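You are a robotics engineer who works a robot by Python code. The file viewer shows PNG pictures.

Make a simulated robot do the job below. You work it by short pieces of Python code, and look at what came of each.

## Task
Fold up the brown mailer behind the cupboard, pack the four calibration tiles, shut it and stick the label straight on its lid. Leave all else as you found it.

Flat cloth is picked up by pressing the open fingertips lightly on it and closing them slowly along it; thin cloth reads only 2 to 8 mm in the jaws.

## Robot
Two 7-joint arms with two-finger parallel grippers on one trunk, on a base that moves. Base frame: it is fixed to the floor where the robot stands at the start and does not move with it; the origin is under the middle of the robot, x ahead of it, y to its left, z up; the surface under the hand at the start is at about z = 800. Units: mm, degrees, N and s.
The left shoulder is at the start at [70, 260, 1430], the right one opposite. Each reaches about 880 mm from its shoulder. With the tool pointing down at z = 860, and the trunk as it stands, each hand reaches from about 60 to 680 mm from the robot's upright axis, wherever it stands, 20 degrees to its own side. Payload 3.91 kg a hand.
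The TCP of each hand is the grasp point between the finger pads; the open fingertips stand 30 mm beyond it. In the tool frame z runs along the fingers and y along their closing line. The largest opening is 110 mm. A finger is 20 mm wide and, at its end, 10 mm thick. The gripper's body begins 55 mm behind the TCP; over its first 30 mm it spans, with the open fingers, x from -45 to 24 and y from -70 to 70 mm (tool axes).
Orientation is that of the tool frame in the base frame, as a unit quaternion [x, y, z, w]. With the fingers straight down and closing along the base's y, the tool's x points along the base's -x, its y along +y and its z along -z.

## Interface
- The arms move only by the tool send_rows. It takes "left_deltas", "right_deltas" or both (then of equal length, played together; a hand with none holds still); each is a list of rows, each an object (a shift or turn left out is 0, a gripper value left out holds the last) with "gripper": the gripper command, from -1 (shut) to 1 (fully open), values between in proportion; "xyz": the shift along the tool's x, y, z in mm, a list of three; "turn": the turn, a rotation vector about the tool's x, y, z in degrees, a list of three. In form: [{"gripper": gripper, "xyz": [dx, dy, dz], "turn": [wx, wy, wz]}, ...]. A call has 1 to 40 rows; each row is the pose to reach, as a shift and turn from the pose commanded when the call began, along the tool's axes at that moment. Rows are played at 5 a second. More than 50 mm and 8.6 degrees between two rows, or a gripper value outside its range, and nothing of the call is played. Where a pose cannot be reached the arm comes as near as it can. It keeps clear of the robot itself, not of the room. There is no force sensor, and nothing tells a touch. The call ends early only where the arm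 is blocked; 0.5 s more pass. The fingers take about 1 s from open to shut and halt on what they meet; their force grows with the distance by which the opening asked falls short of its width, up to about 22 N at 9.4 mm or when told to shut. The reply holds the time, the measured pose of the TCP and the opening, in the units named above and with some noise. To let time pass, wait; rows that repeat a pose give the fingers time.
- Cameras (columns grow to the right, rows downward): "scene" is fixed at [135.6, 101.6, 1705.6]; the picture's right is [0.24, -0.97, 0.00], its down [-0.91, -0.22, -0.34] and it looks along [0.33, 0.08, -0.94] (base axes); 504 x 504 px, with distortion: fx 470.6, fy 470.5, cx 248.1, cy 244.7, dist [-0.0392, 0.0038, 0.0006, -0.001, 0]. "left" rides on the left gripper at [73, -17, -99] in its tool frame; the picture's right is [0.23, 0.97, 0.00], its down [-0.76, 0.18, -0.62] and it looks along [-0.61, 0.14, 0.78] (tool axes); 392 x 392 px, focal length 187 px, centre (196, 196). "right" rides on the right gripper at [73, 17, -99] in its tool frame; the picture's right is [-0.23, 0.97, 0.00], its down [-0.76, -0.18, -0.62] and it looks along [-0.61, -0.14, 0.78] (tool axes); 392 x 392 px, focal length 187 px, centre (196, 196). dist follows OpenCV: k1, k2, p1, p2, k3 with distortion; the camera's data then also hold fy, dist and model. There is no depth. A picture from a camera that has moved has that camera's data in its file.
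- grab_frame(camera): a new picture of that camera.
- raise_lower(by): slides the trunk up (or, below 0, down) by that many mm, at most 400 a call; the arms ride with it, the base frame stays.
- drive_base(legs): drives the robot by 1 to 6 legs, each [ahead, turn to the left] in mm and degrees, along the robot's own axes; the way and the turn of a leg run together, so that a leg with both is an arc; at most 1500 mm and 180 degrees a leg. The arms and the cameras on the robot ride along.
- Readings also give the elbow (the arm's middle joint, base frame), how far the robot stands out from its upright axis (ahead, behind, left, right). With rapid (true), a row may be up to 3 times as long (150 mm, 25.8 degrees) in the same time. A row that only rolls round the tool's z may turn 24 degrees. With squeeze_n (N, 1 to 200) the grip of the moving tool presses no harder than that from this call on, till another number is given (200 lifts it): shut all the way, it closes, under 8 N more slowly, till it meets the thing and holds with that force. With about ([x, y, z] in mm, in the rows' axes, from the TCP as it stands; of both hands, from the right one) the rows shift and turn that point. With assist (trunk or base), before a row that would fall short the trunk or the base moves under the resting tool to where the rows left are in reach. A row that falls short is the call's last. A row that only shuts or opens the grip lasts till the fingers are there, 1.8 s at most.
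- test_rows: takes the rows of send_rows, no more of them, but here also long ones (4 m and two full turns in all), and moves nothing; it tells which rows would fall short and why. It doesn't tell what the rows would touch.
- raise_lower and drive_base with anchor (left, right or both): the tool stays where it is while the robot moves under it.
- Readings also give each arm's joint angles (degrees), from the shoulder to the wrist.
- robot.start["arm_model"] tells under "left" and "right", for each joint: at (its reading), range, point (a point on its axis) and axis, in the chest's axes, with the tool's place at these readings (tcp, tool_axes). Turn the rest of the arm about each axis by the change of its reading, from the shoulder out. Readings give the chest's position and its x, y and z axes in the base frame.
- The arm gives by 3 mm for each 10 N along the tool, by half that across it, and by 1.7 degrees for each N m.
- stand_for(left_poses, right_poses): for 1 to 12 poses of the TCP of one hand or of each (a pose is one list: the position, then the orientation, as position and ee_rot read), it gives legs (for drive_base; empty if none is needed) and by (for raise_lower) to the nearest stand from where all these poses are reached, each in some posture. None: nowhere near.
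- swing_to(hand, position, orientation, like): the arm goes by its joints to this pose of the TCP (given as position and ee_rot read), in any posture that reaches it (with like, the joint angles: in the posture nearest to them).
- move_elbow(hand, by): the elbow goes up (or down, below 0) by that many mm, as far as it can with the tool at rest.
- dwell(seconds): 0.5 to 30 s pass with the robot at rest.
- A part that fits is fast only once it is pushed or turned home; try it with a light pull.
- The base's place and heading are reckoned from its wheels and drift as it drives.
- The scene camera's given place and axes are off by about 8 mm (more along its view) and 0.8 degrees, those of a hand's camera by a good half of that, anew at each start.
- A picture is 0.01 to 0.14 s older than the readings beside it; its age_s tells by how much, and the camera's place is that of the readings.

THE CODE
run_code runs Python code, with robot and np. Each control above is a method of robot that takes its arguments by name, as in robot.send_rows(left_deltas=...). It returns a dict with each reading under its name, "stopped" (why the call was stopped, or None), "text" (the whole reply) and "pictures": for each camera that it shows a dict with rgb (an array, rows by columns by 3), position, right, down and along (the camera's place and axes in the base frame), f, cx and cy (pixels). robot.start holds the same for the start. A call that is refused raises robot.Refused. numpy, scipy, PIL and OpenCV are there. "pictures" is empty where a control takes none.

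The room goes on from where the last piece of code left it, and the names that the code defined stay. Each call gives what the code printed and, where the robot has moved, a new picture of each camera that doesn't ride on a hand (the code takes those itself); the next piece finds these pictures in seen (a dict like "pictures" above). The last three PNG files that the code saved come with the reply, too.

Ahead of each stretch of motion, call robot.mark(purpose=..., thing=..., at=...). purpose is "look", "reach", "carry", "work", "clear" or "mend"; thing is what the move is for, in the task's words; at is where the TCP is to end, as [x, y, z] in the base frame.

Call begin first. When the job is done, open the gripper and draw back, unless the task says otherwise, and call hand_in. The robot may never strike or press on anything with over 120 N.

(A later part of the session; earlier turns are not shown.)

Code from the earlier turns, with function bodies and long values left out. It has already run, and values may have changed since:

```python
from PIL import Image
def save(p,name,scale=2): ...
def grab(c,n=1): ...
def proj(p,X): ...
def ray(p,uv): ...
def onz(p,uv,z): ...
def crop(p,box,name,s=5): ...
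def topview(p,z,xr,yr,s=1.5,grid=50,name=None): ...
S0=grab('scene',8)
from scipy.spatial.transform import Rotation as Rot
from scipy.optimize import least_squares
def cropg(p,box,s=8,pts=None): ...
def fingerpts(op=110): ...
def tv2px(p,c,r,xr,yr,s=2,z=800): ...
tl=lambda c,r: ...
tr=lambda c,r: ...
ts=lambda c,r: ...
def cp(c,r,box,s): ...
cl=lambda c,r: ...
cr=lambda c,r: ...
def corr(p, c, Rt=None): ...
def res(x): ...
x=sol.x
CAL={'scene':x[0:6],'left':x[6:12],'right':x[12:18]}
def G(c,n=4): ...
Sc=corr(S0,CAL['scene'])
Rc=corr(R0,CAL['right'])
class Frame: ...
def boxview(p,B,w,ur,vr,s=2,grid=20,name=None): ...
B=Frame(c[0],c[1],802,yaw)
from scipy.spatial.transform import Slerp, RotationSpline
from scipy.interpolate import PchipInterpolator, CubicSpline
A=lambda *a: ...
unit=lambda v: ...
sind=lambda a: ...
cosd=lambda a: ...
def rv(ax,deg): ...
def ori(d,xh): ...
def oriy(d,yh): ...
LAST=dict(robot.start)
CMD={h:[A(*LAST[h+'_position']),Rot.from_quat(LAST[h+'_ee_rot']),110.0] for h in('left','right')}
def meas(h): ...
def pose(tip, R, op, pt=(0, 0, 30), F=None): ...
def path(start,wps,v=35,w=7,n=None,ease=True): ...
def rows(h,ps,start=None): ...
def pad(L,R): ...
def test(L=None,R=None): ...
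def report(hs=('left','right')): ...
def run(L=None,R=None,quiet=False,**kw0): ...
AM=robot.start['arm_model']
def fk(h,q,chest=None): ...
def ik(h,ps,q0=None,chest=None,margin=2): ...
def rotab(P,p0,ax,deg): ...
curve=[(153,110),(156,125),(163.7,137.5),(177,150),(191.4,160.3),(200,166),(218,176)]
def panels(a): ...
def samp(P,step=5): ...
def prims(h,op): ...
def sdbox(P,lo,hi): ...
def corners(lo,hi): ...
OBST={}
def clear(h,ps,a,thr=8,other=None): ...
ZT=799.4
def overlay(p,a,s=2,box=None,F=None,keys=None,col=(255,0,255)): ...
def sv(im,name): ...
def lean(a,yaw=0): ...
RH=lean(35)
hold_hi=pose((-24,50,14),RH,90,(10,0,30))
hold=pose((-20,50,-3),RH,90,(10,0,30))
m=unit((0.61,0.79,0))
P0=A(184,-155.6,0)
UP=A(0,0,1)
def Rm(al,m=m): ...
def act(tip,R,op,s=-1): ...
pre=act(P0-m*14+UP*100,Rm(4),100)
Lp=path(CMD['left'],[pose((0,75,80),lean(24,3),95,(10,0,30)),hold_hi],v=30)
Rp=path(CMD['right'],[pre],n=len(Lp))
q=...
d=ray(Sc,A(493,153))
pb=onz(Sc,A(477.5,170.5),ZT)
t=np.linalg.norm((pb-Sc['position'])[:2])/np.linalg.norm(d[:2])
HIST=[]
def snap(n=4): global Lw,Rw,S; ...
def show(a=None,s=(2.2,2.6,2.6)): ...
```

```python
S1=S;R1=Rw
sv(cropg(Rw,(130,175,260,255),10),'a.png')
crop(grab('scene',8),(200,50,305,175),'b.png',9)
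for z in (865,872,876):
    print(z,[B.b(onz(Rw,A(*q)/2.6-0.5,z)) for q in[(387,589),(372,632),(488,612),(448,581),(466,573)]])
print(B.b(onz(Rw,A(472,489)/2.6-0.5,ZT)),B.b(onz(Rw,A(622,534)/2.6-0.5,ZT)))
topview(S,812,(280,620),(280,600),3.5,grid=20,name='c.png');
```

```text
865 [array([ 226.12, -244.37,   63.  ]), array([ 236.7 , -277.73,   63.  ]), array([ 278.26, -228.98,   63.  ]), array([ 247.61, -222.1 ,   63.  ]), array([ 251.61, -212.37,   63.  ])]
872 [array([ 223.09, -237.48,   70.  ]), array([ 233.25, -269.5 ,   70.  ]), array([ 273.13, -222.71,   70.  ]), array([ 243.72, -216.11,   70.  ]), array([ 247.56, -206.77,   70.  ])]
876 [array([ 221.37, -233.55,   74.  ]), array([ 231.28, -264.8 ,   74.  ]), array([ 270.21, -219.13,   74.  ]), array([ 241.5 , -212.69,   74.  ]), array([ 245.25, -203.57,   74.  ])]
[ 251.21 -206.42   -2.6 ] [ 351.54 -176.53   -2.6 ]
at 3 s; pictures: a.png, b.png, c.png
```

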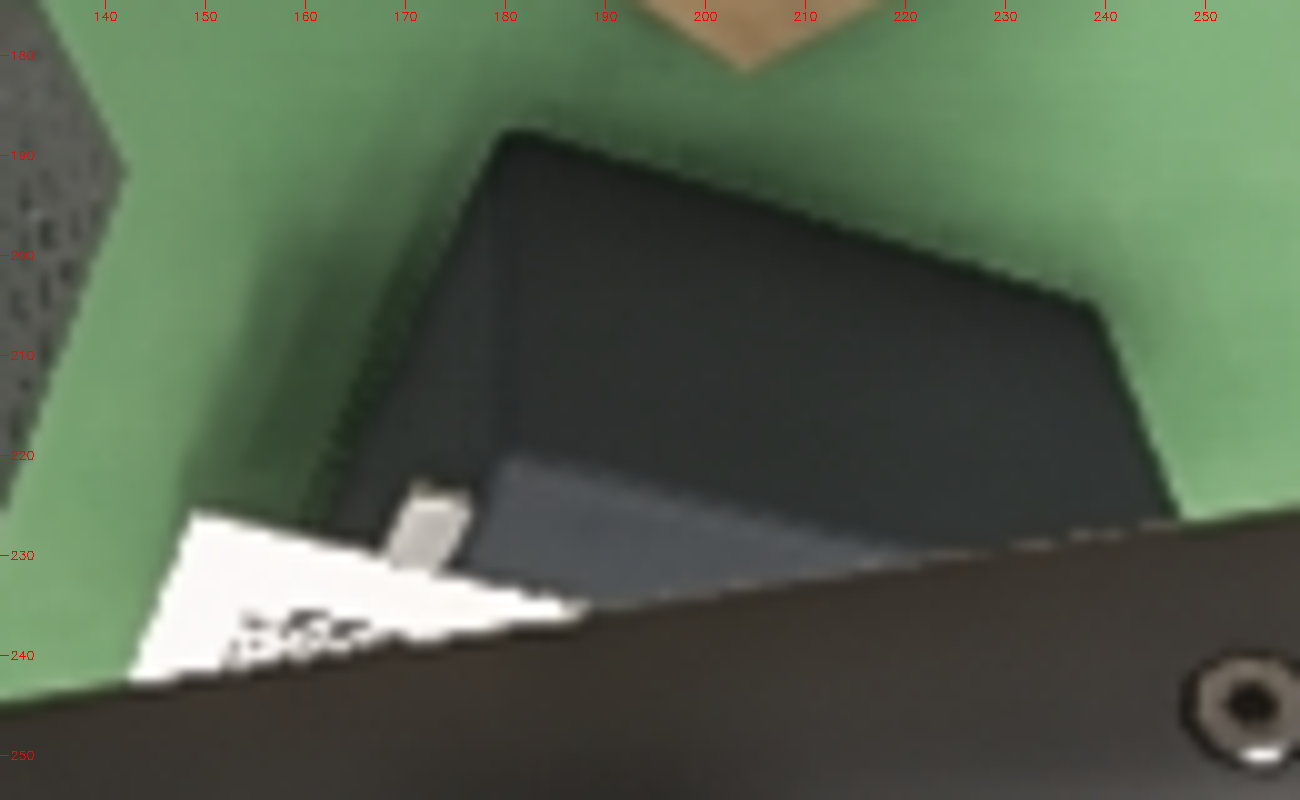

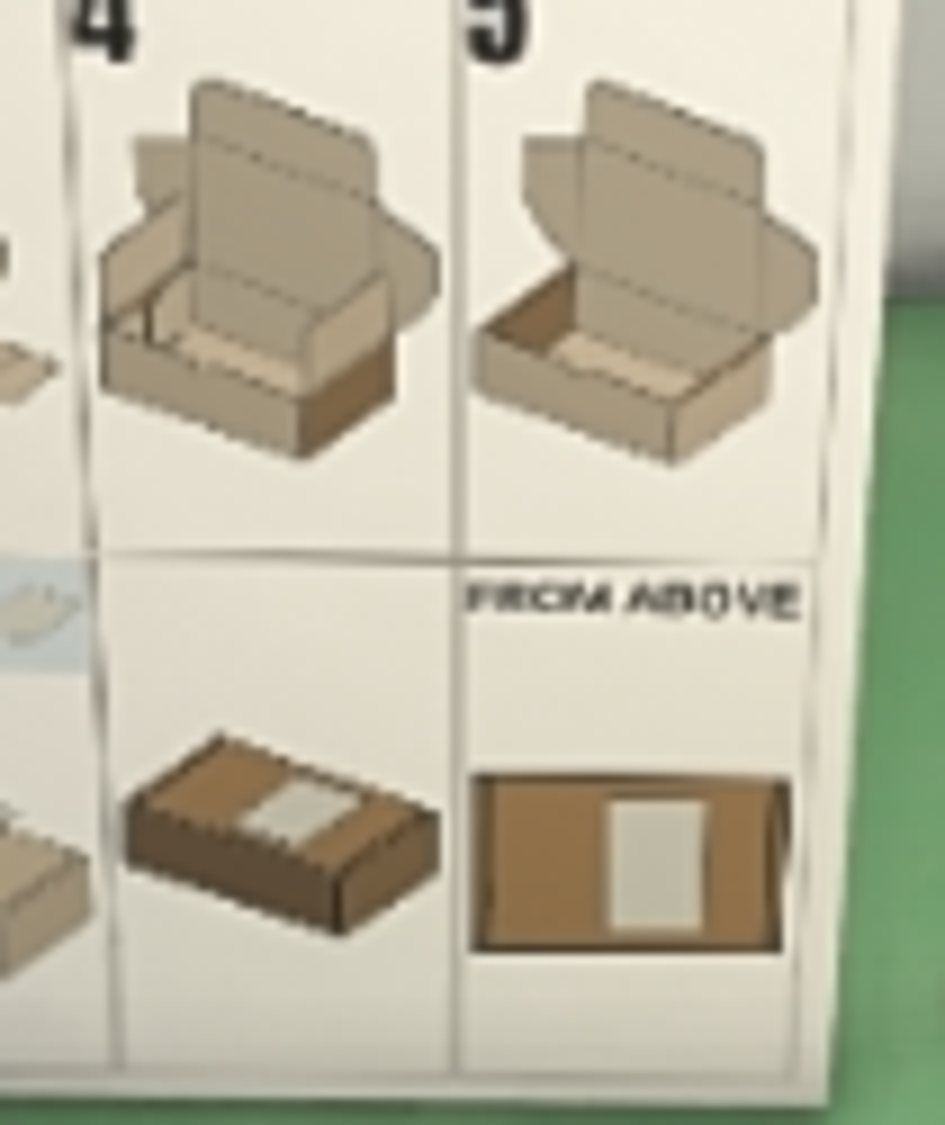

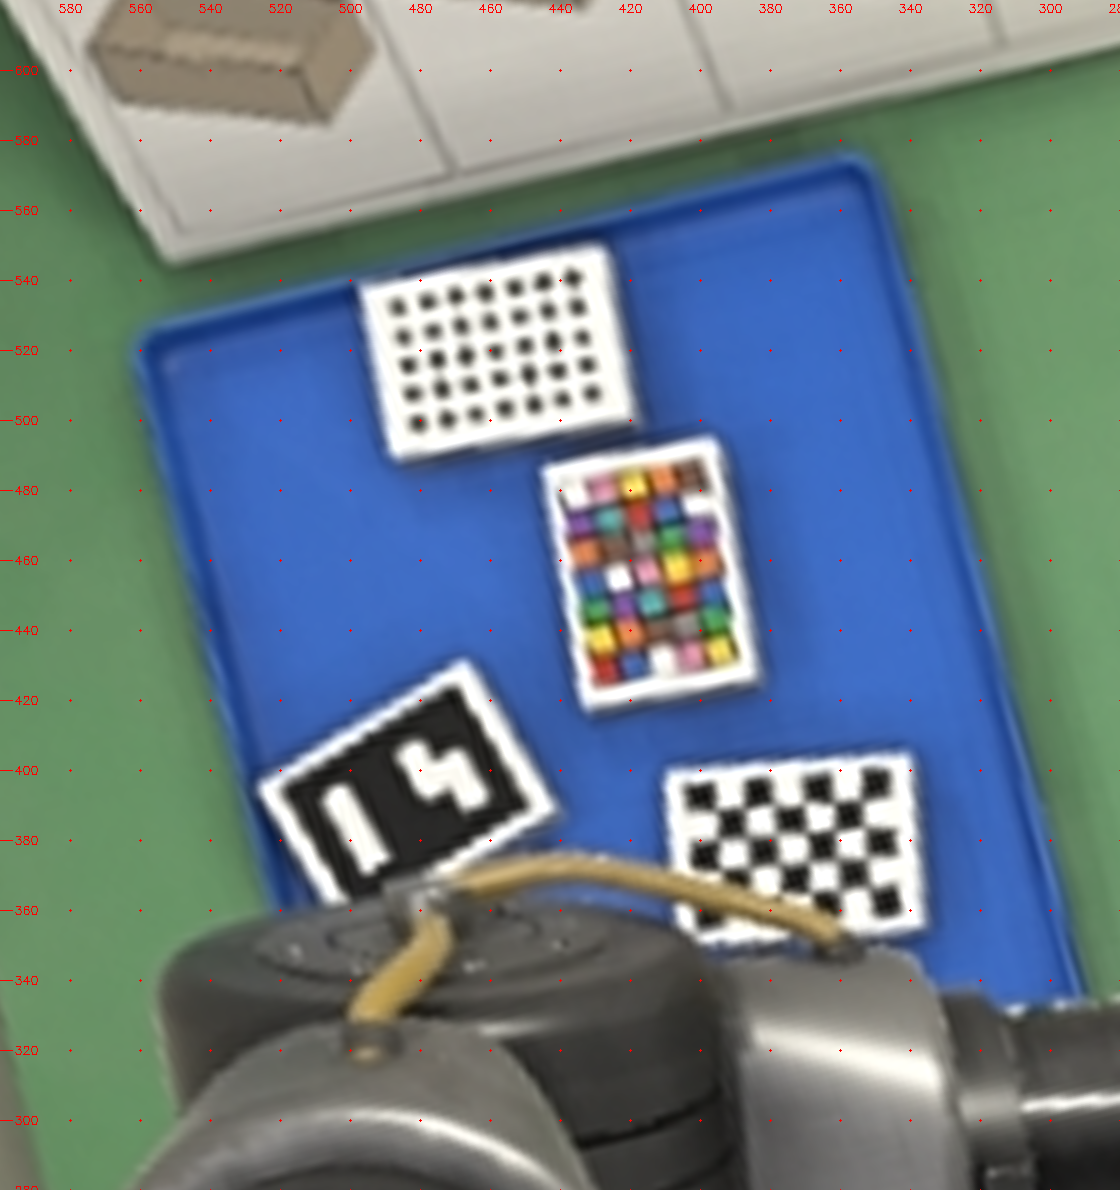

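```python
g=np.linspace(0,1,14); G3=np.array(np.meshgrid(g,g,g)).reshape(3,-1).T
e1=unit((0.958,0.286,0)); e2=A(e1[1],-e1[0],0)
OBST['printer']=B.w(A(251,-206,-2.6)+G3[:,:1]*e1*105+G3[:,1:2]*e2*140+G3[:,2:]*UP*73)
OBST['label']=B.w(A(223,-237,68)+G3[:,:1]*e1*60+G3[:,1:2]*e2*110+G3[:,2:]*UP*5)
hold=pose((-20,50,-4),RH,90,(10,0,30))
r0=act(P0-m*7+UP*(-3.2),Rm(4),100)
Rp=path(CMD['right'],[act(P0-m*8+UP*10,Rm(4),100)],v=25,ease=False)+[act(P0-m*7+UP*2,Rm(4),100),r0]
Lp=path(CMD['left'],[hold],n=len(Rp)-1)
for r in Rp: print(clear('right',r,{},thr=5))
robot.mark(purpose='reach',thing='brown mailer: hold the base, finger beside the lid flap',at=[float(a) for a in r0[0]])
run(Lp,Rp)
def tipb(h,pt): p,R=meas(h); return B.b(p+R.apply(pt))
print(tipb('left',(10,45,30)),tipb('left',(10,-45,30)),tipb('right',(0,-50,30)))
snap(); sv(overlay(Rw,{},8,(90,130,220,230)),'r.png'); sv(overlay(Lw,None,4,(80,100,320,240)),'l.png')
```

```text
[]
[]
[]
[]
['f-/table 4']
['f-/table -1']
left pos [414.7  45.1 834.3] err(box) [-1.44 -1.7   5.99] roterr [-0.05 -0.2   0.01] open 90.2 q [26.3, 17.3, -91.4, 87.7, 19.9, -62.9, 63.7]
right pos [ 616.9 -169.1  834.8] err(box) [-0.44 -0.65  2.59] roterr [-0.19  0.09 -0.03] open 99.7 q [39.1, -7.1, -2.7, 30.3, 4.0, -66.8, 51.3]
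t 4.9 chest [-1.9, 0.6, 1430.3] base [0.4, 0.5, -0.1]
[-21.34  93.27   1.98] [-21.32   3.27   2.06] [ 179.21 -161.88   -0.44]
at 5 s; pictures: scene, r.png, l.png
```

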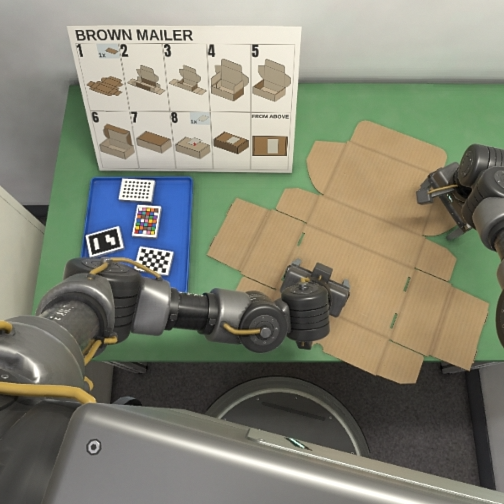

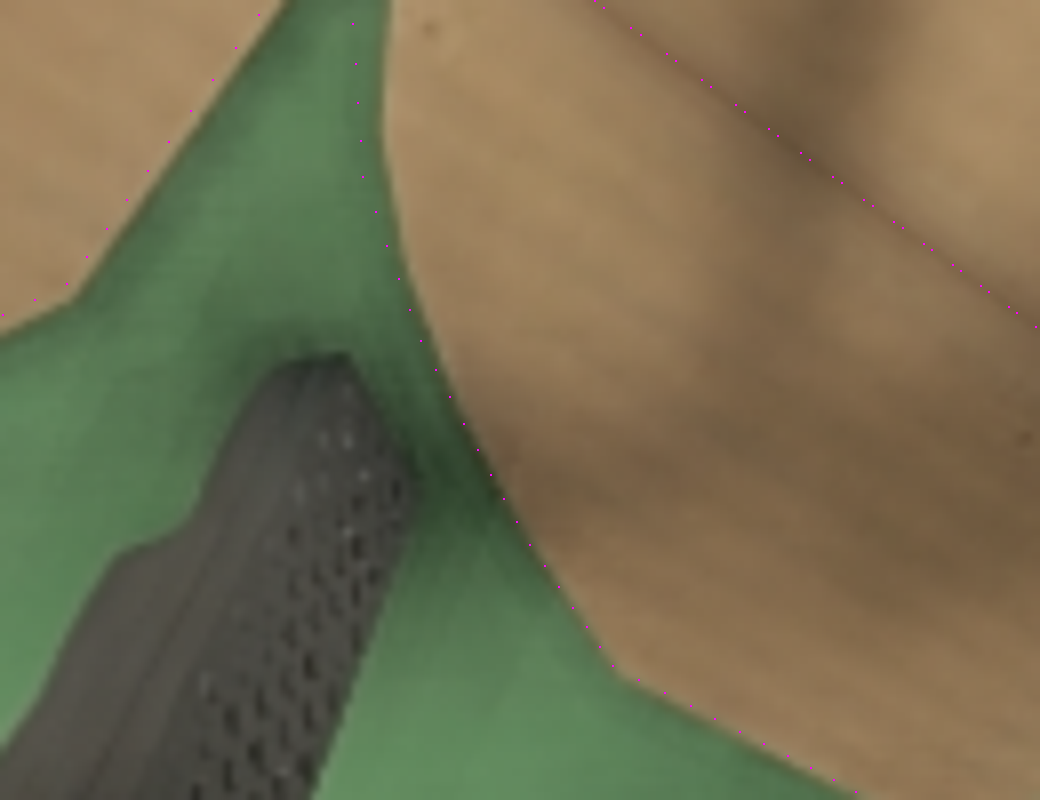

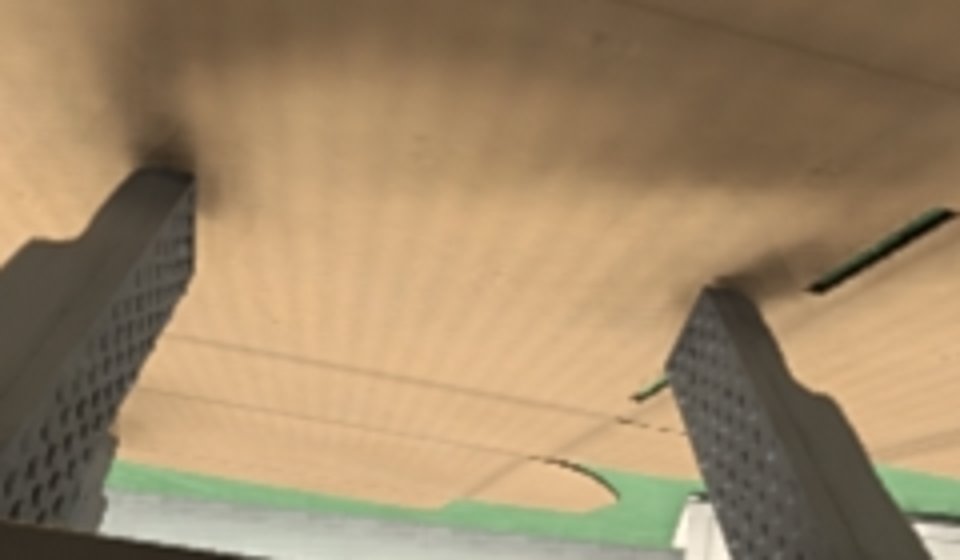

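```python
def res2(x):
    r=res(x); return np.r_[r,(x[21]-803.8)/0.2]
sol=least_squares(res2,x,x_scale='jac'); x=sol.x; print(sol.cost)
for i in range(3): print(np.degrees(x[6*i:6*i+3]),x[6*i+3:6*i+6])
print(x[18:22])
CAL={'scene':x[0:6],'left':x[6:12],'right':x[12:18]}
Sc=corr(S0,CAL['scene'])
Ps=onz(Sc,np.array([ts(801,728),ts(790,790),ts(769,887),ts(757,949),ts(349,638),ts(338,702),ts(318,799),ts(307,861)]),804)
c=Ps.mean(0); d=Ps[4:].mean(0)-Ps[:4].mean(0); yaw=np.degrees(np.arctan2(-d[0],d[1])); print(c,yaw,np.linalg.norm(d))
B=Frame(c[0],c[1],804,yaw); ZT=801.0
snap()
E=B.b(onz(Rw,np.array([cp(c_,r_,(90,130),8) for c_,r_ in[(383,140),(402,255),(440,350),(480,450),(545,560),(620,680)]]),804)); print(E)
p,R=meas('right'); T=B.b(p+R.apply([[9.3,-50.3,29.5],[-9.3,-50.3,29.5]])); print(T, E@m, T@m)
print(B.b(onz(Rw,np.array([cp(347,353,(90,130),8),cp(420,485,(90,130),8)]),801.7)))
sv(overlay(Rw,{},3),'r.png')
```

```text
14.92700359979273
[ 0.26 -0.8  -0.25] [-3.3  -1.92  2.04]
[-0.07 -0.04 -0.35] [ 2.68 -0.57  9.69]
[ 0.15  0.32 -0.14] [ 0.39 -0.4  -5.38]
[  9.38  29.18  55.61 803.78]
[435.02  -8.12 804.  ] -10.83859685345743 228.13185751300065
[[ 163.49 -131.55    0.  ]
 [ 170.62 -140.83    0.  ]
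 [ 178.85 -147.92    0.  ]
 [ 188.37 -156.1     0.  ]
 [ 201.9  -164.74    0.  ]
 [ 219.03 -175.13    0.  ]]
[[ 172.05 -156.38   -1.97]
 [ 186.76 -167.76   -1.96]] [-4.2  -7.2  -7.77 -8.43 -7.   -4.75] [-18.63 -18.64]
[[ 171.96 -155.28   -2.3 ]
 [ 186.15 -165.52   -2.3 ]]
at 5 s; pictures: r.png
```

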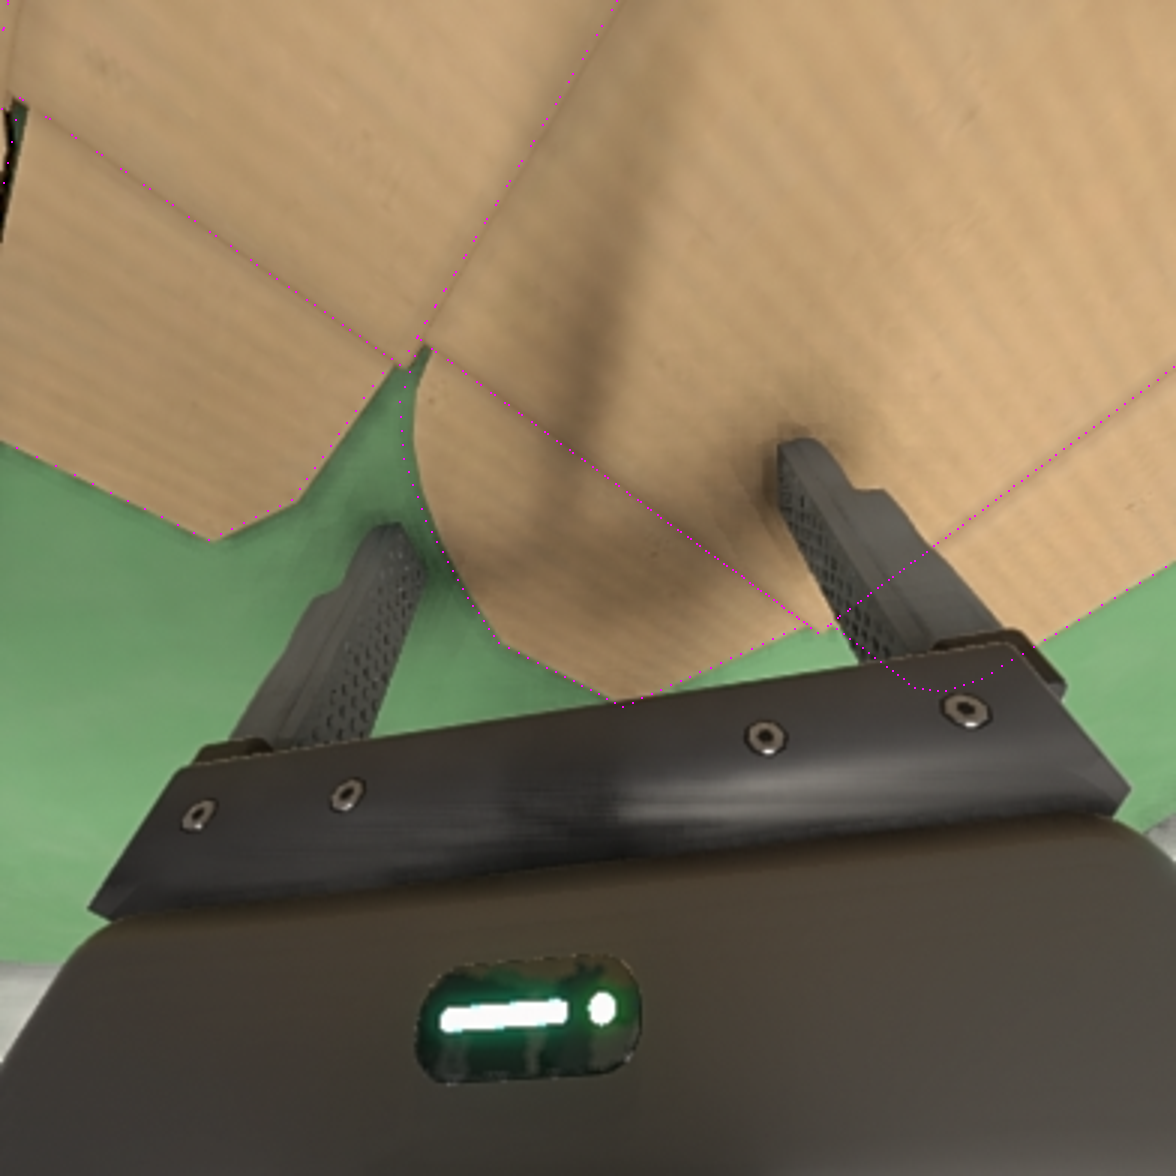

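```python
def Rg(psi,al,lam=0):
    mm=A(cosd(psi),sind(psi),0); return rv(mm,lam)*Rm(al,mm)
c1=(9.5,-50,30); E1=A(172,-142.2,0); n1=unit((0.71,0.70,0))
pc=lambda p,R,op=100:pose(p,R,op,(9.5,-op/2,30))
Rp=[pc(A(170.5,-151,-2.8),Rg(46,3.5)),pc(E1-n1*2.5+UP*-3,Rg(39,3)),pc(E1+n1*0.8+UP*-3,Rg(39,3)),pc(E1+n1*3+UP*-3,Rg(39,3)),
    pc(E1+n1*3.2+UP*-0.5,Rg(39,4)),pc(E1+n1*3.4+UP*3,Rg(39,7,2)),pc(E1+n1*3.6+UP*7,Rg(39,11,5)),pc(E1+n1*3.8+UP*11,Rg(39,15,8))]
st_=[{}]*4+[{'B':1,'Lr':1},{'B':2.5,'Lr':3},{'B':4,'Lr':5},{'B':6,'Lr':7}]
for r,a in zip(Rp,st_): print(clear('right',r,a,thr=8))
test(R=Rp)
robot.mark(purpose='work',thing='brown mailer: lift the lid edge off the table',at=[float(a) for a in Rp[-1][0]])
run(R=Rp); print(tipb('right',c1))
snap(); sv(overlay(Rw,{},3),'r.png'); sv(overlay(Lw,None,8,(0,140,130,240)),'l.png'); sv(overlay(S,{},5,(300,100,504,330)),'s.png')
```

```text
['f+/table 6', 'f+/L 5', 'f-/table -0', 'f-/Lr 5']
['f+/table 5', 'f+/L 4', 'f-/table -1', 'f-/Lr 0']
['f+/table 5', 'f+/L 4', 'f-/table -1', 'f-/Lr -2']
['f+/table 5', 'f+/L 4', 'f-/table -1', 'f-/Lr -2']
['f+/L 5', 'f-/table 2', 'f-/Lr -2']
['f+/L 8', 'f-/table 4', 'f-/Lr -3']
['f-/table 6', 'f-/Lr -4']
['f-/Lr -4']
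TEST: every row is in reach
left pos [415.2  44.8 834.3] err(box) [-0.89 -1.9   5.99] roterr [-0.03 -0.31  0.37] open 90.3 q [26.3, 17.3, -91.5, 87.7, 20.1, -63.1, 63.7]
right pos [ 623.2 -172.5  856. ] err(box) [-0.07 -0.19  0.81] roterr [-0.11 -0.23 -0.18] open 99.7 q [32.3, -10.0, 14.6, 47.8, 2.8, -70.0, 51.9]
t 7.4 chest [-1.0, 0.4, 1430.1] base [0.4, 0.5, -0.1]
[ 174.75 -139.67   11.67]
at 7 s; pictures: scene, r.png, l.png, s.png
```

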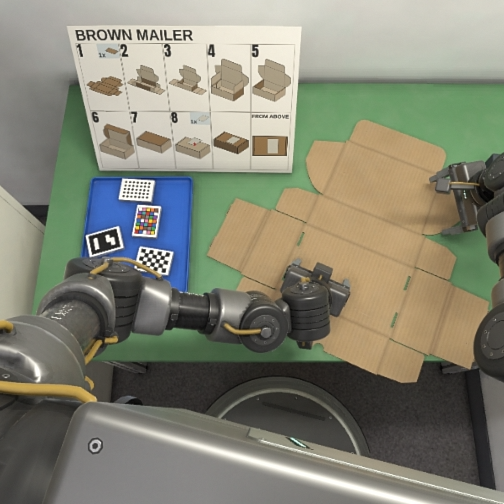

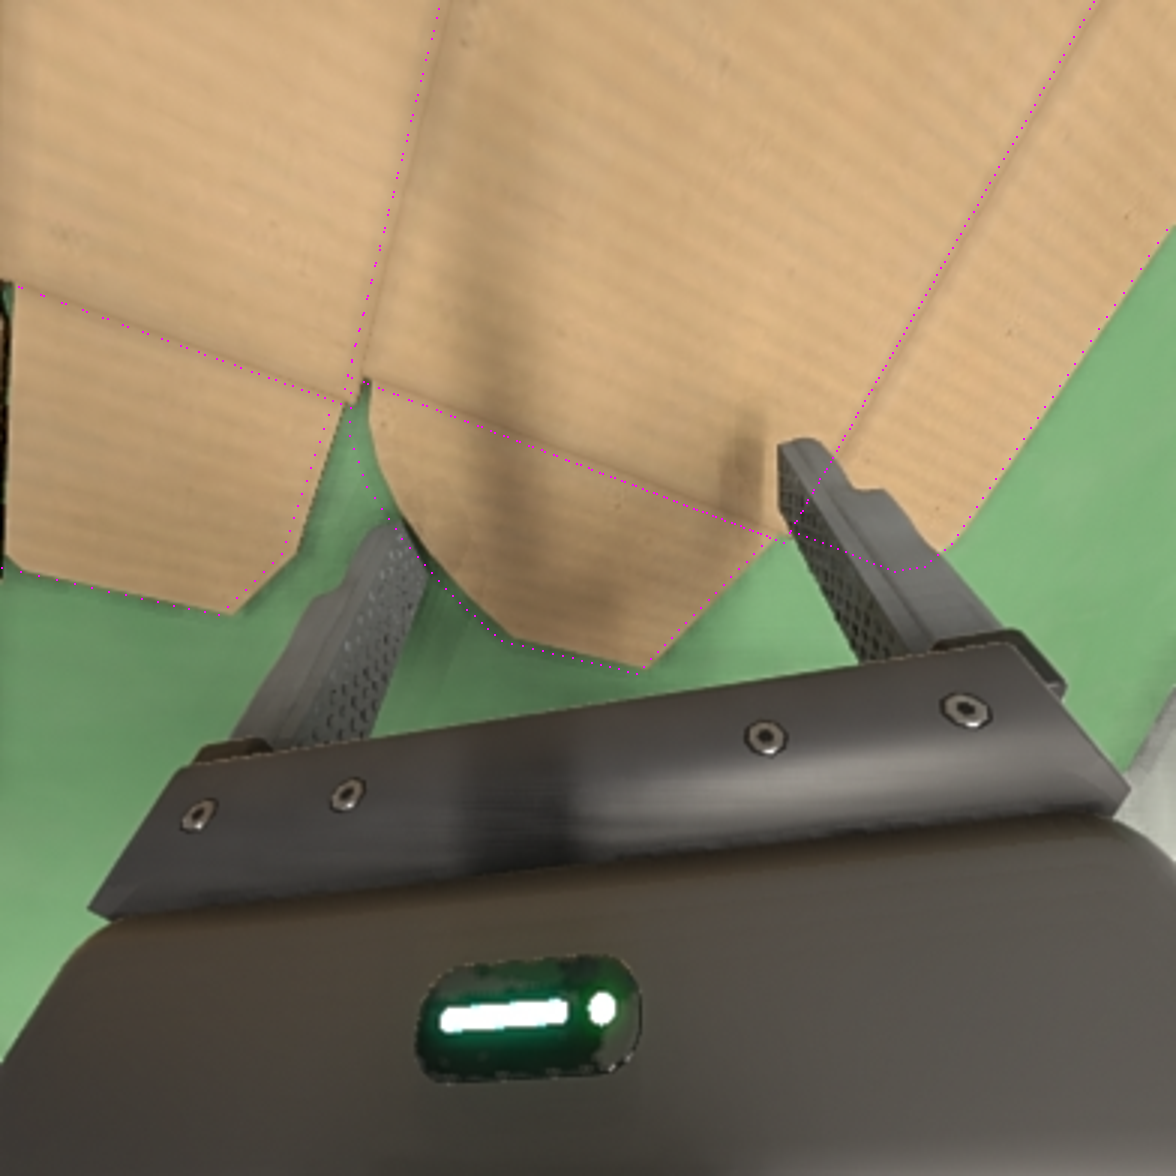

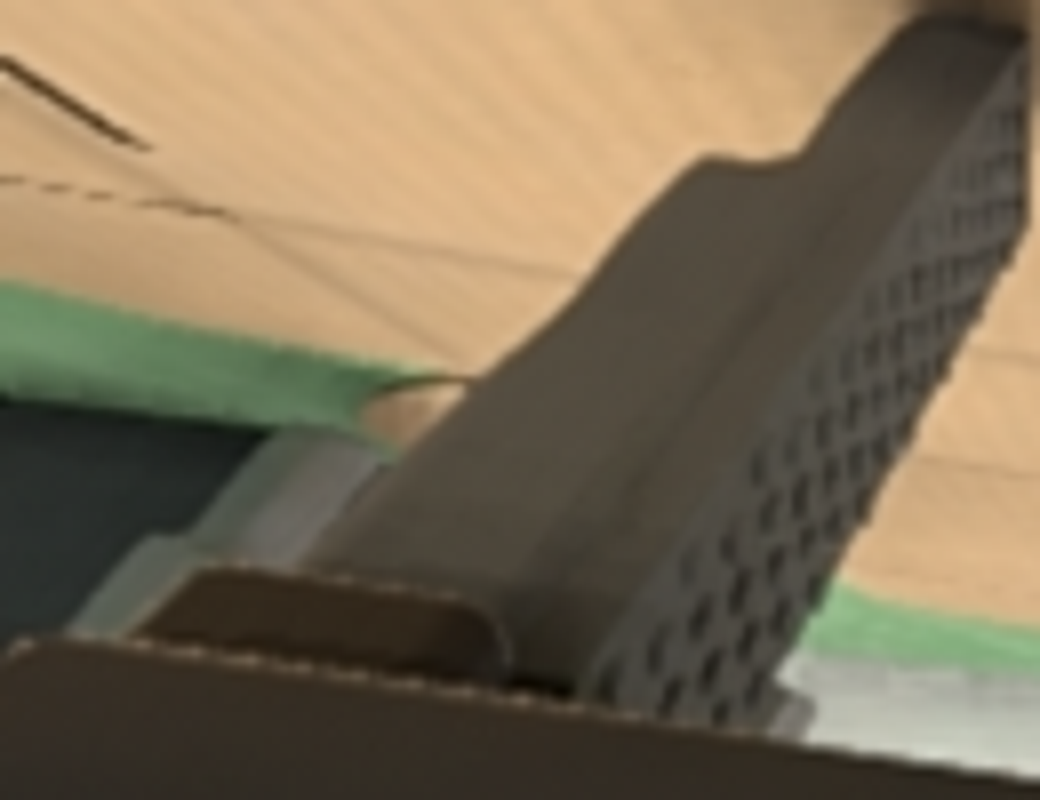

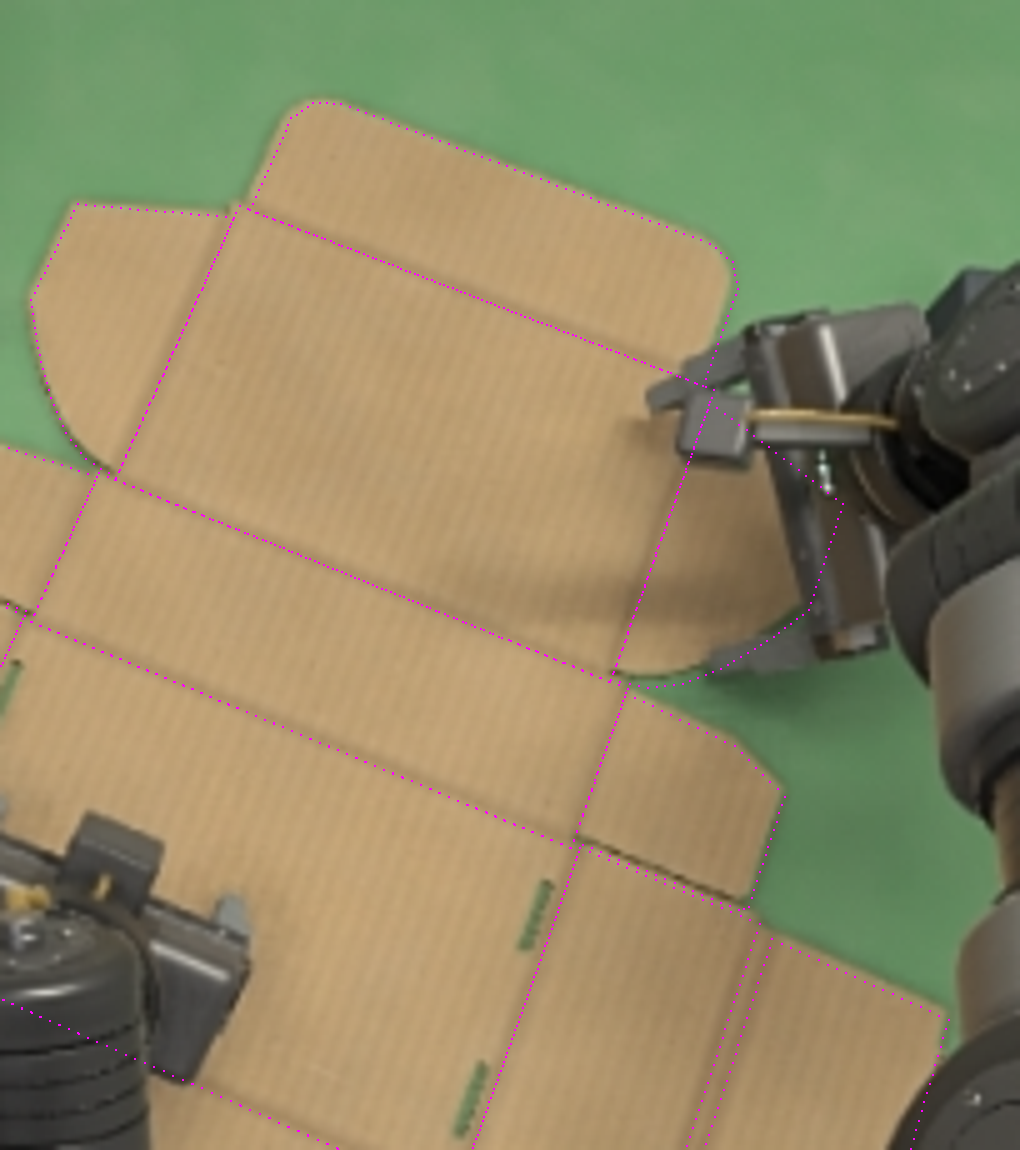

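```python
from scipy.ndimage import map_coordinates
def outline_edges(keys):
    E_=[]; Pn=panels({})
    skip={'F':[1],'Fl':[1,2,3],'Fr':[1,2,3],'Bl':[1,2,3],'Br':[1,2,3],'T':[0,1,2,3,4,5,6],'Ll':[3,4,5,6,7],'Lr':[3,4,5,6,7],'Il':[1,2,3],'Ir':[1,2,3]}
    for k in keys:
        P=Pn[k].copy(); P[:,2]=-1.0; c=P.mean(0)
        for i in skip[k]:
            a,b=P[i],P[(i+1)%len(P)]; t=unit(b-a); n=A(t[1],-t[0],0); n=n if n@(a-c)>0 else -n
            for q in np.linspace(a,b,max(3,int(np.linalg.norm(b-a)/4)))[1:-1]:
                if k in('Il','Ir') and i==2 and 23<abs(q[0])<58: continue
                if k=='F' and abs(q[1])<15: continue
                E_.append((q,n))
    return E_
def fitflat(ps,keys=('F','Fl','Fr','Bl','Br','T','Ll','Lr','Il','Ir'),F=None,rng=8):
    F=F or B; E_=outline_edges(keys); Q=np.array([e[0] for e in E_]); N=np.array([e[1] for e in E_])
    for it in range(3):
        rows_=[];rhs=[]; s=np.arange(-rng,rng+.01,0.25)
        for p in ps:
            im=p['rgb'].astype(float); f=(im[...,1]-im[...,0])/(im.sum(-1)+20); g_=(im[...,0]-im[...,2])/(im.sum(-1)+20)
            W=F.w(Q[:,None]+N[:,None]*s[None,:,None]); uv=proj(p,W); ok=((W-p['position'])@p['along']>30).all(1)&(uv>1).all((1,2))&(uv<im.shape[0]-2).all((1,2))
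            for i in np.where(ok)[0]:
                v=map_coordinates(f,[uv[i,:,1],uv[i,:,0]],order=1)
                if v[:8].mean()<-0.035 and v[-8:].mean()>0.06:
                    j=np.argmax(v>(v[:8].mean()+v[-8:].mean())/2)
                    rows_.append([N[i,0],N[i,1],Q[i,0]*N[i,1]-Q[i,1]*N[i,0]]); rhs.append(s[j]-0.125)
        M=np.array(rows_); b=np.array(rhs); so=least_squares(lambda z:M@(z*[1,1,np.pi/180])-b,np.zeros(3),loss='soft_l1',f_scale=0.7)
        o=F.w([so.x[0],so.x[1],0]); F=Frame(o[0],o[1],F.o[2],F.yaw+so.x[2])
    print('fit',len(b),F.o,round(F.yaw,2),'rms',so.fun.std().round(2),'mean',so.fun.mean().round(2)); return F
fitflat([corr(S0,CAL['scene'])]); fitflat([corr(HIST[0][0]['scene'],CAL['scene'])]); fitflat([corr(HIST[0][0]['right'],CAL['right'])]); fitflat([corr(HIST[1][0]['scene'],CAL['scene'])]);fitflat([corr(HIST[1][0]['right'],CAL['right'])])
print('now'); fitflat([S]); Bn=fitflat([Rw])
E=B.b(onz(Rw,np.array([(372,440),(385,485),(402,517),(430,565),(470,600),(510,637)])/3-0.5,803)); print(E)
```

```text
fit 217 [435.25  -7.65 804.  ] -10.8 rms 0.36 mean -0.01
fit 254 [435.2  -7.8 804. ] -10.76 rms 0.29 mean 0.01
fit 104 [433.91  -9.24 804.  ] -10.44 rms 0.37 mean 0.02
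fit 229 [435.69  -8.24 804.  ] -10.74 rms 0.29 mean -0.03
fit 55 [435.01  -9.56 804.  ] -10.38 rms 0.33 mean 0.03
now
fit 220 [436.77  -8.35 804.  ] -10.33 rms 0.31 mean -0.04
fit 78 [436.44  -9.33 804.  ] -10.08 rms 0.21 mean 0.01
[[ 161.77 -124.03   -1.  ]
 [ 168.21 -135.29   -1.  ]
 [ 175.18 -143.14   -1.  ]
 [ 187.24 -155.67   -1.  ]
 [ 202.82 -163.87   -1.  ]
 [ 220.25 -173.65   -1.  ]]
at 7 s; pictures: none, as the robot has not moved
```

```python
def prims(h,op):
    sy=-17 if h=='left' else 17; o=max(op,0)/2
    return {'f+':(A(-10,o,-55),A(10,o+10,30)),'f-':(A(-10,-o-10,-55),A(10,-o,30)),'k+':(A(-11,o,-55),A(11,o+16,2)),'k-':(A(-11,-o-16,-55),A(11,-o,2)),
            'body':(A(-25,-70,-85),A(24,70,-55)),'prot':(A(-46,-22,-130),A(-24,22,-55)),'body2':(A(-35,-58,-135),A(35,58,-85)),'cam':(A(55,sy-20,-130),A(100,sy+20,-85)),'wrist':(A(-48,-48,-240),A(48,48,-135))}
E1=A(187.2,-155.6,0); n1=unit((0.58,0.81,0))
hold[0]=hold[0]-UP*2.5; hold=[hold[0].copy(),hold[1],90.]
Rp=[pc(E1-n1*7+UP*6,Rg(45,9,3)),pc(E1-n1*6+UP*0,Rg(46,4)),pc(E1-n1*3+UP*-3.6,Rg(46,3)),pc(E1+n1*2+UP*-3.6,Rg(46,3)),pc(E1+n1*6+UP*-3.6,Rg(46,3)),pc(E1+n1*9+UP*-3.4,Rg(46,3)),
    pc(E1+n1*10+UP*-1,Rg(46,4)),pc(E1+n1*10.7+UP*2,Rg(46,6,1)),pc(E1+n1*11.4+UP*5.5,Rg(46,8,3)),pc(E1+n1*12+UP*9,Rg(46,10,5))]
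for r in Rp[::3]+[Rp[-1]]: print(clear('right',r,{},thr=8))
robot.mark(purpose='mend',thing='brown mailer: lift the lid edge again with more preload',at=[float(a) for a in Rp[-1][0]])
run(L=[hold],R=Rp); print(tipb('right',c1))
snap(); sv(overlay(Rw,{},3),'r.png'); sv(overlay(Lw,None,8,(0,140,130,240)),'l.png'); sv(overlay(S,{},5,(300,100,504,330)),'s.png')
```

```text
['f-/table 6']
['f+/table 5', 'f+/L 3', 'f-/table -1', 'f-/Lr -2']
['f+/L 7', 'f-/table 1', 'f-/Lr -0']
['f-/Lr 7']
['f-/Lr 7']
Traceback (most recent call last):
  File "code15", line 12, in <module>
    run(L=[hold],R=Rp); print(tipb('right',c1))
    ~~~^^^^^^^^^^^^^^^
  File "code7", line 56, in run
    r=robot.send_rows(**kw); LAST.update(r)
Refused: row 1 steps farther than a row can; nothing moved
at 7 s; pictures: scene
```

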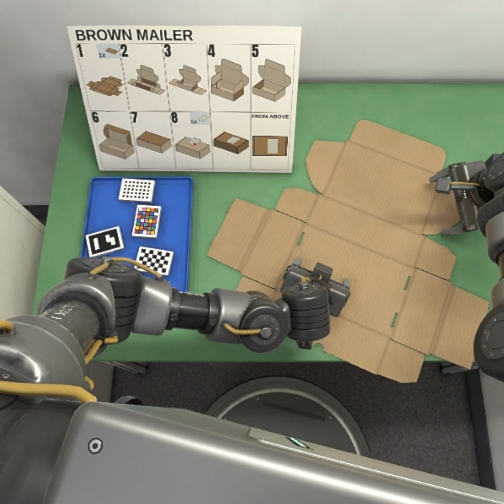

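```python
def dens(start,ps):
    out=[]; a=start
    for b in ps:
        n=int(max(np.linalg.norm(b[0]-a[0])/48,np.degrees((a[1].inv()*b[1]).magnitude())/8.3))+1
        for i in range(1,n+1):
            s=i/n; out.append([a[0]+(b[0]-a[0])*s,a[1]*Rot.from_rotvec((a[1].inv()*b[1]).as_rotvec()*s),a[2]+(b[2]-a[2])*s])
        a=b
    return out
Rp=dens(CMD['right'],Rp); print(len(Rp),hold[0]-CMD['left'][0])
run(L=[hold],R=Rp); print(tipb('right',c1))
snap(); sv(overlay(Rw,{},3),'r.png'); sv(overlay(Lw,None,8,(0,140,130,240)),'l.png'); sv(overlay(S,{},5,(300,100,504,330)),'s.png')
```

```text
11 [ 0.   0.  -2.5]
!! None t: 8.8
left_position: [415.1, 44.9, 834.2]
left_ee_rot: [0.087, 0.949, -0.028, 0.303]
left_opening: 90.3
left_joint angles: [26.3, 17.2, -91.8, 87.3, 20.6, -62.6, 63.7]
left_elbow: [235.2, 342.8, 1098.5]
right_position: [629.8, -179.7, 834.9]
right_ee_rot: [0.461, 0.887, 0.023, 0.014]
right_opening: 99.7
right_joint angles: [48.7, -6.1, -3.3, 10.8, 0.5, -57.0, 61.2]
right_elbow: [371.8, -218.3, 1206.4]
right hand out of reach, approached as far as the arm can: row 5 (row 5: the arm is stretched; short by 7.0 mm and 0.0 degrees)
left joints allow a turn about the tool's z of: [340.0, -160.0]
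right joints allow a turn about the tool's z of: [120.0, -240.0]
trunk travel left (down, up): [-940.0, 0.0]
robot x, y, heading: [0.4, 0.5, -0.1]
stands out: [690.0, 284.0, 407.0, 323.0]
chest position: [-1.8, -0.2, 1430.8]
chest axes: [[1.0, 0.0, 0.0015], [0.0, 1.0, 0.0002], [-0.0015, -0.0002, 1.0]]
left pos [415.1  44.9 834.2] err(box) [-1.01 -1.82  8.39] roterr [-0.02 -0.42  0.38] open 90.3 q [26.3, 17.2, -91.8, 87.3, 20.6, -62.6, 63.7]
right pos [ 629.8 -179.7  834.9] err(box) [-10.41  -8.83 -15.35] roterr [-8.59  1.07  0.2 ] open 99.7 q [48.7, -6.1, -3.3, 10.8, 0.5, -57.0, 61.2]
t 8.8 chest [-1.8, -0.2, 1430.8] base [0.4, 0.5, -0.1]
[ 183.21 -160.06   -1.78]
at 9 s; pictures: scene, r.png, l.png, s.png
```

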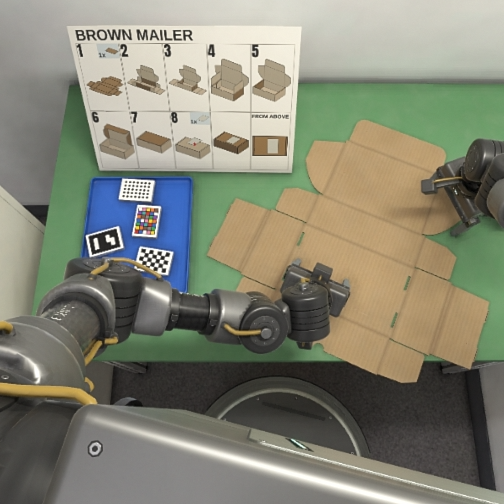

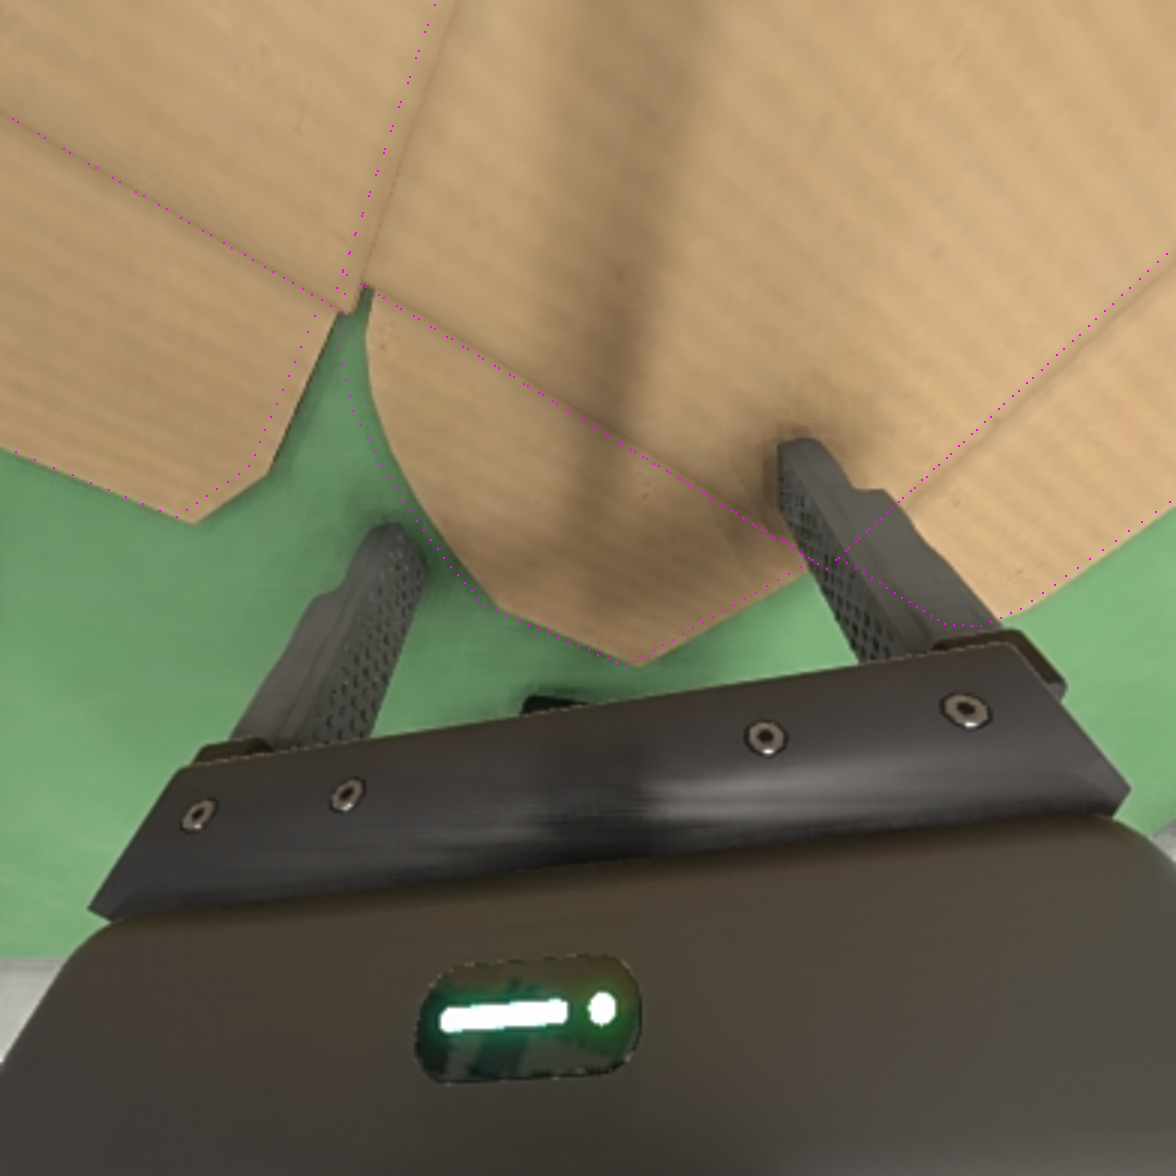

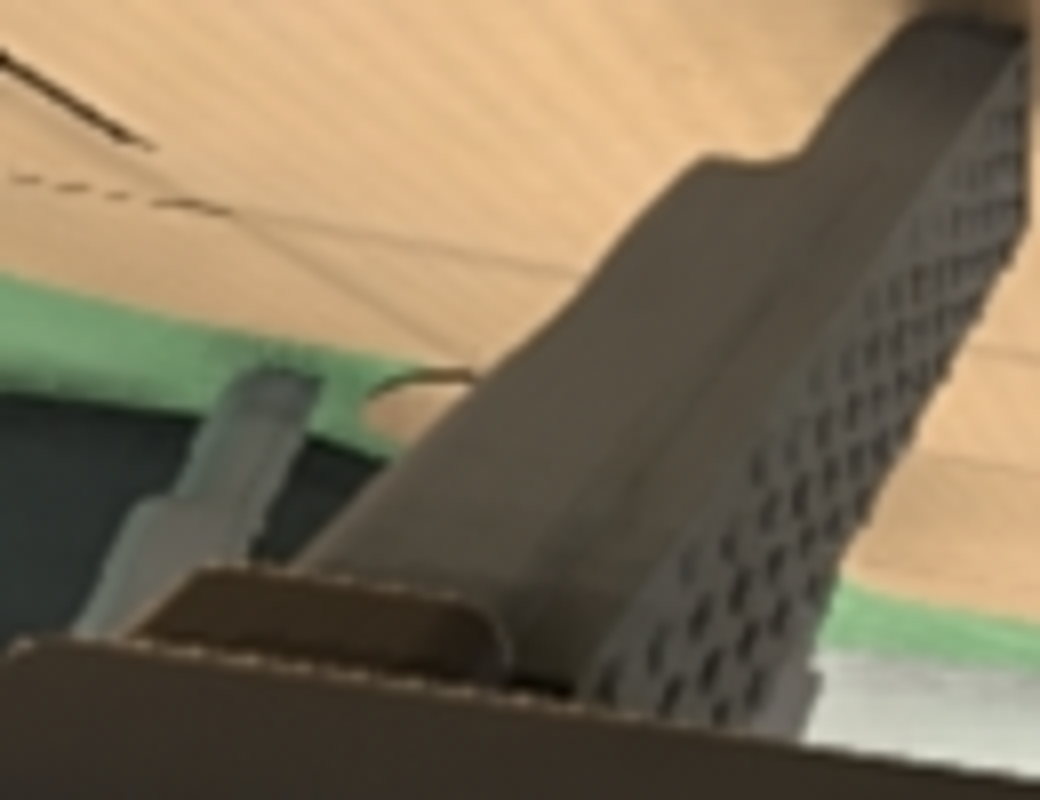

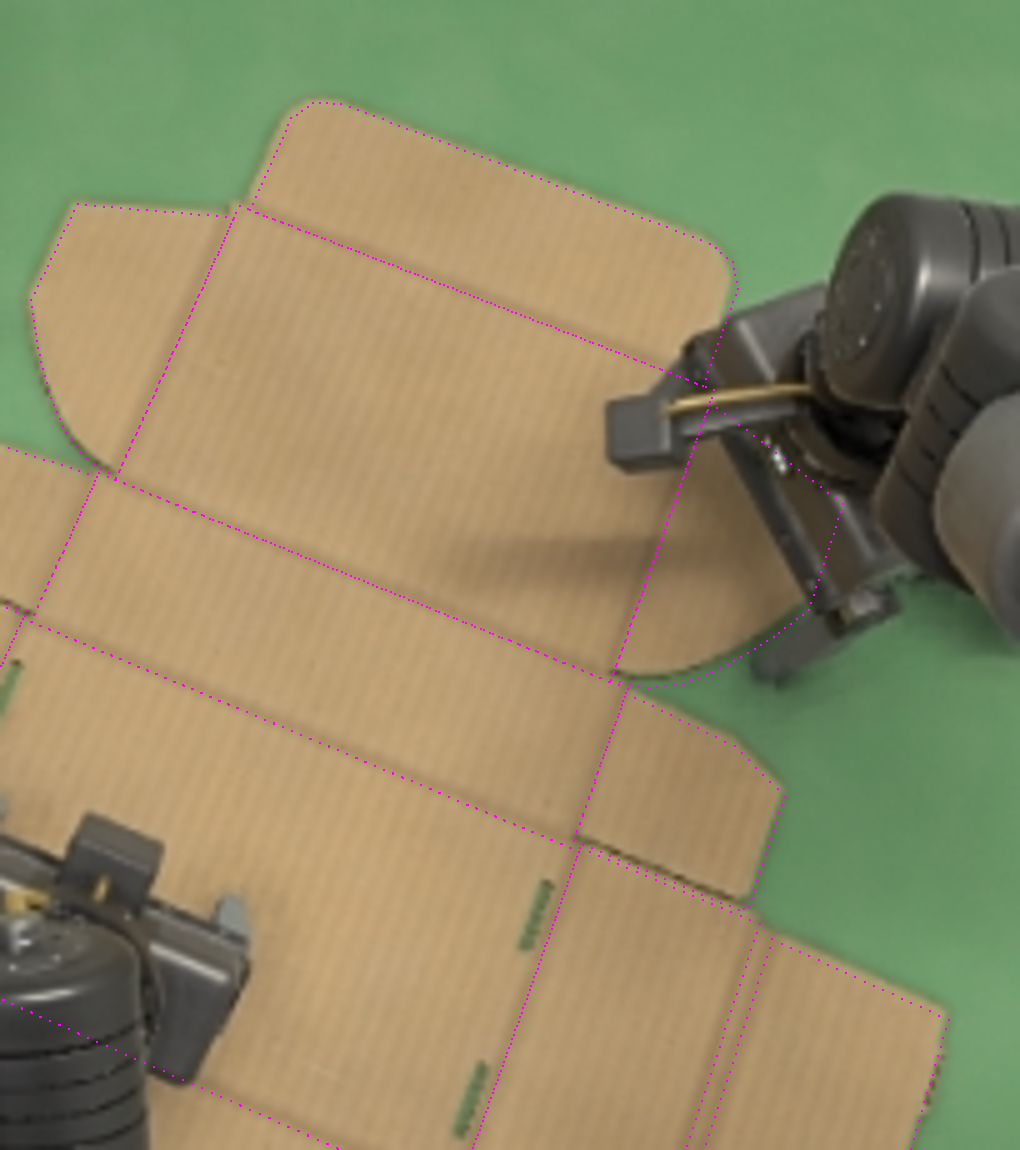

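```python
robot.mark(purpose='mend',thing='brown mailer: lower the trunk to reach the lid edge',at=LAST['right_position'])
r=robot.raise_lower(by=-70,anchor='both'); LAST.update(r); print(r['text'])
CMD['right']=[*meas('right'),100.]
report(); print(tipb('right',c1),tipb('left',(10,45,30)),tipb('left',(10,-45,30)))
snap(); fitflat([S]); Bn=fitflat([Rw])
sv(overlay(Rw,{},3),'r.png')
```

```text
t: 10.9
left_position: [415.0, 44.9, 834.2]
left_ee_rot: [0.087, 0.949, -0.028, 0.303]
left_opening: 90.3
left_joint angles: [30.0, 20.4, -91.3, 101.6, 20.9, -74.3, 61.9]
left_elbow: [249.4, 363.8, 1043.5]
right_position: [630.9, -178.8, 833.9]
right_ee_rot: [0.461, 0.887, 0.024, 0.013]
right_opening: 99.7
right_joint angles: [36.5, -5.5, -4.8, 49.1, 1.3, -83.2, 60.6]
right_elbow: [317.9, -222.6, 1075.5]
trunk travel left (down, up): [-870.0, 70.0]
robot x, y, heading: [0.4, 0.5, -0.1]
stands out: [690.0, 284.0, 420.0, 323.0]
chest position: [-0.5, 0.7, 1360.9]
chest axes: [[1.0, 0.0001, 0.0012], [-0.0001, 1.0, -0.0001], [-0.0012, 0.0001, 1.0]]
left pos [415.   44.9 834.2] err(box) [-1.1  -1.84  8.39] roterr [-0.02 -0.42  0.38] open 90.3 q [30.0, 20.4, -91.3, 101.6, 20.9, -74.3, 61.9]
right pos [ 630.9 -178.8  833.9] err(box) [0. 0. 0.] roterr [0. 0. 0.] open 99.7 q [36.5, -5.5, -4.8, 49.1, 1.3, -83.2, 60.6]
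t 10.9 chest [-0.5, 0.7, 1360.9] base [0.4, 0.5, -0.1]
[ 184.08 -158.89   -2.79] [-20.68  93.36  -0.06] [-20.12   3.36  -0.02]
fit 215 [436.71  -8.32 804.  ] -10.32 rms 0.29 mean -0.01
fit 60 [437.09 -10.48 804.  ] -10.09 rms 0.21 mean 0.01
at 11 s; pictures: scene, r.png
```

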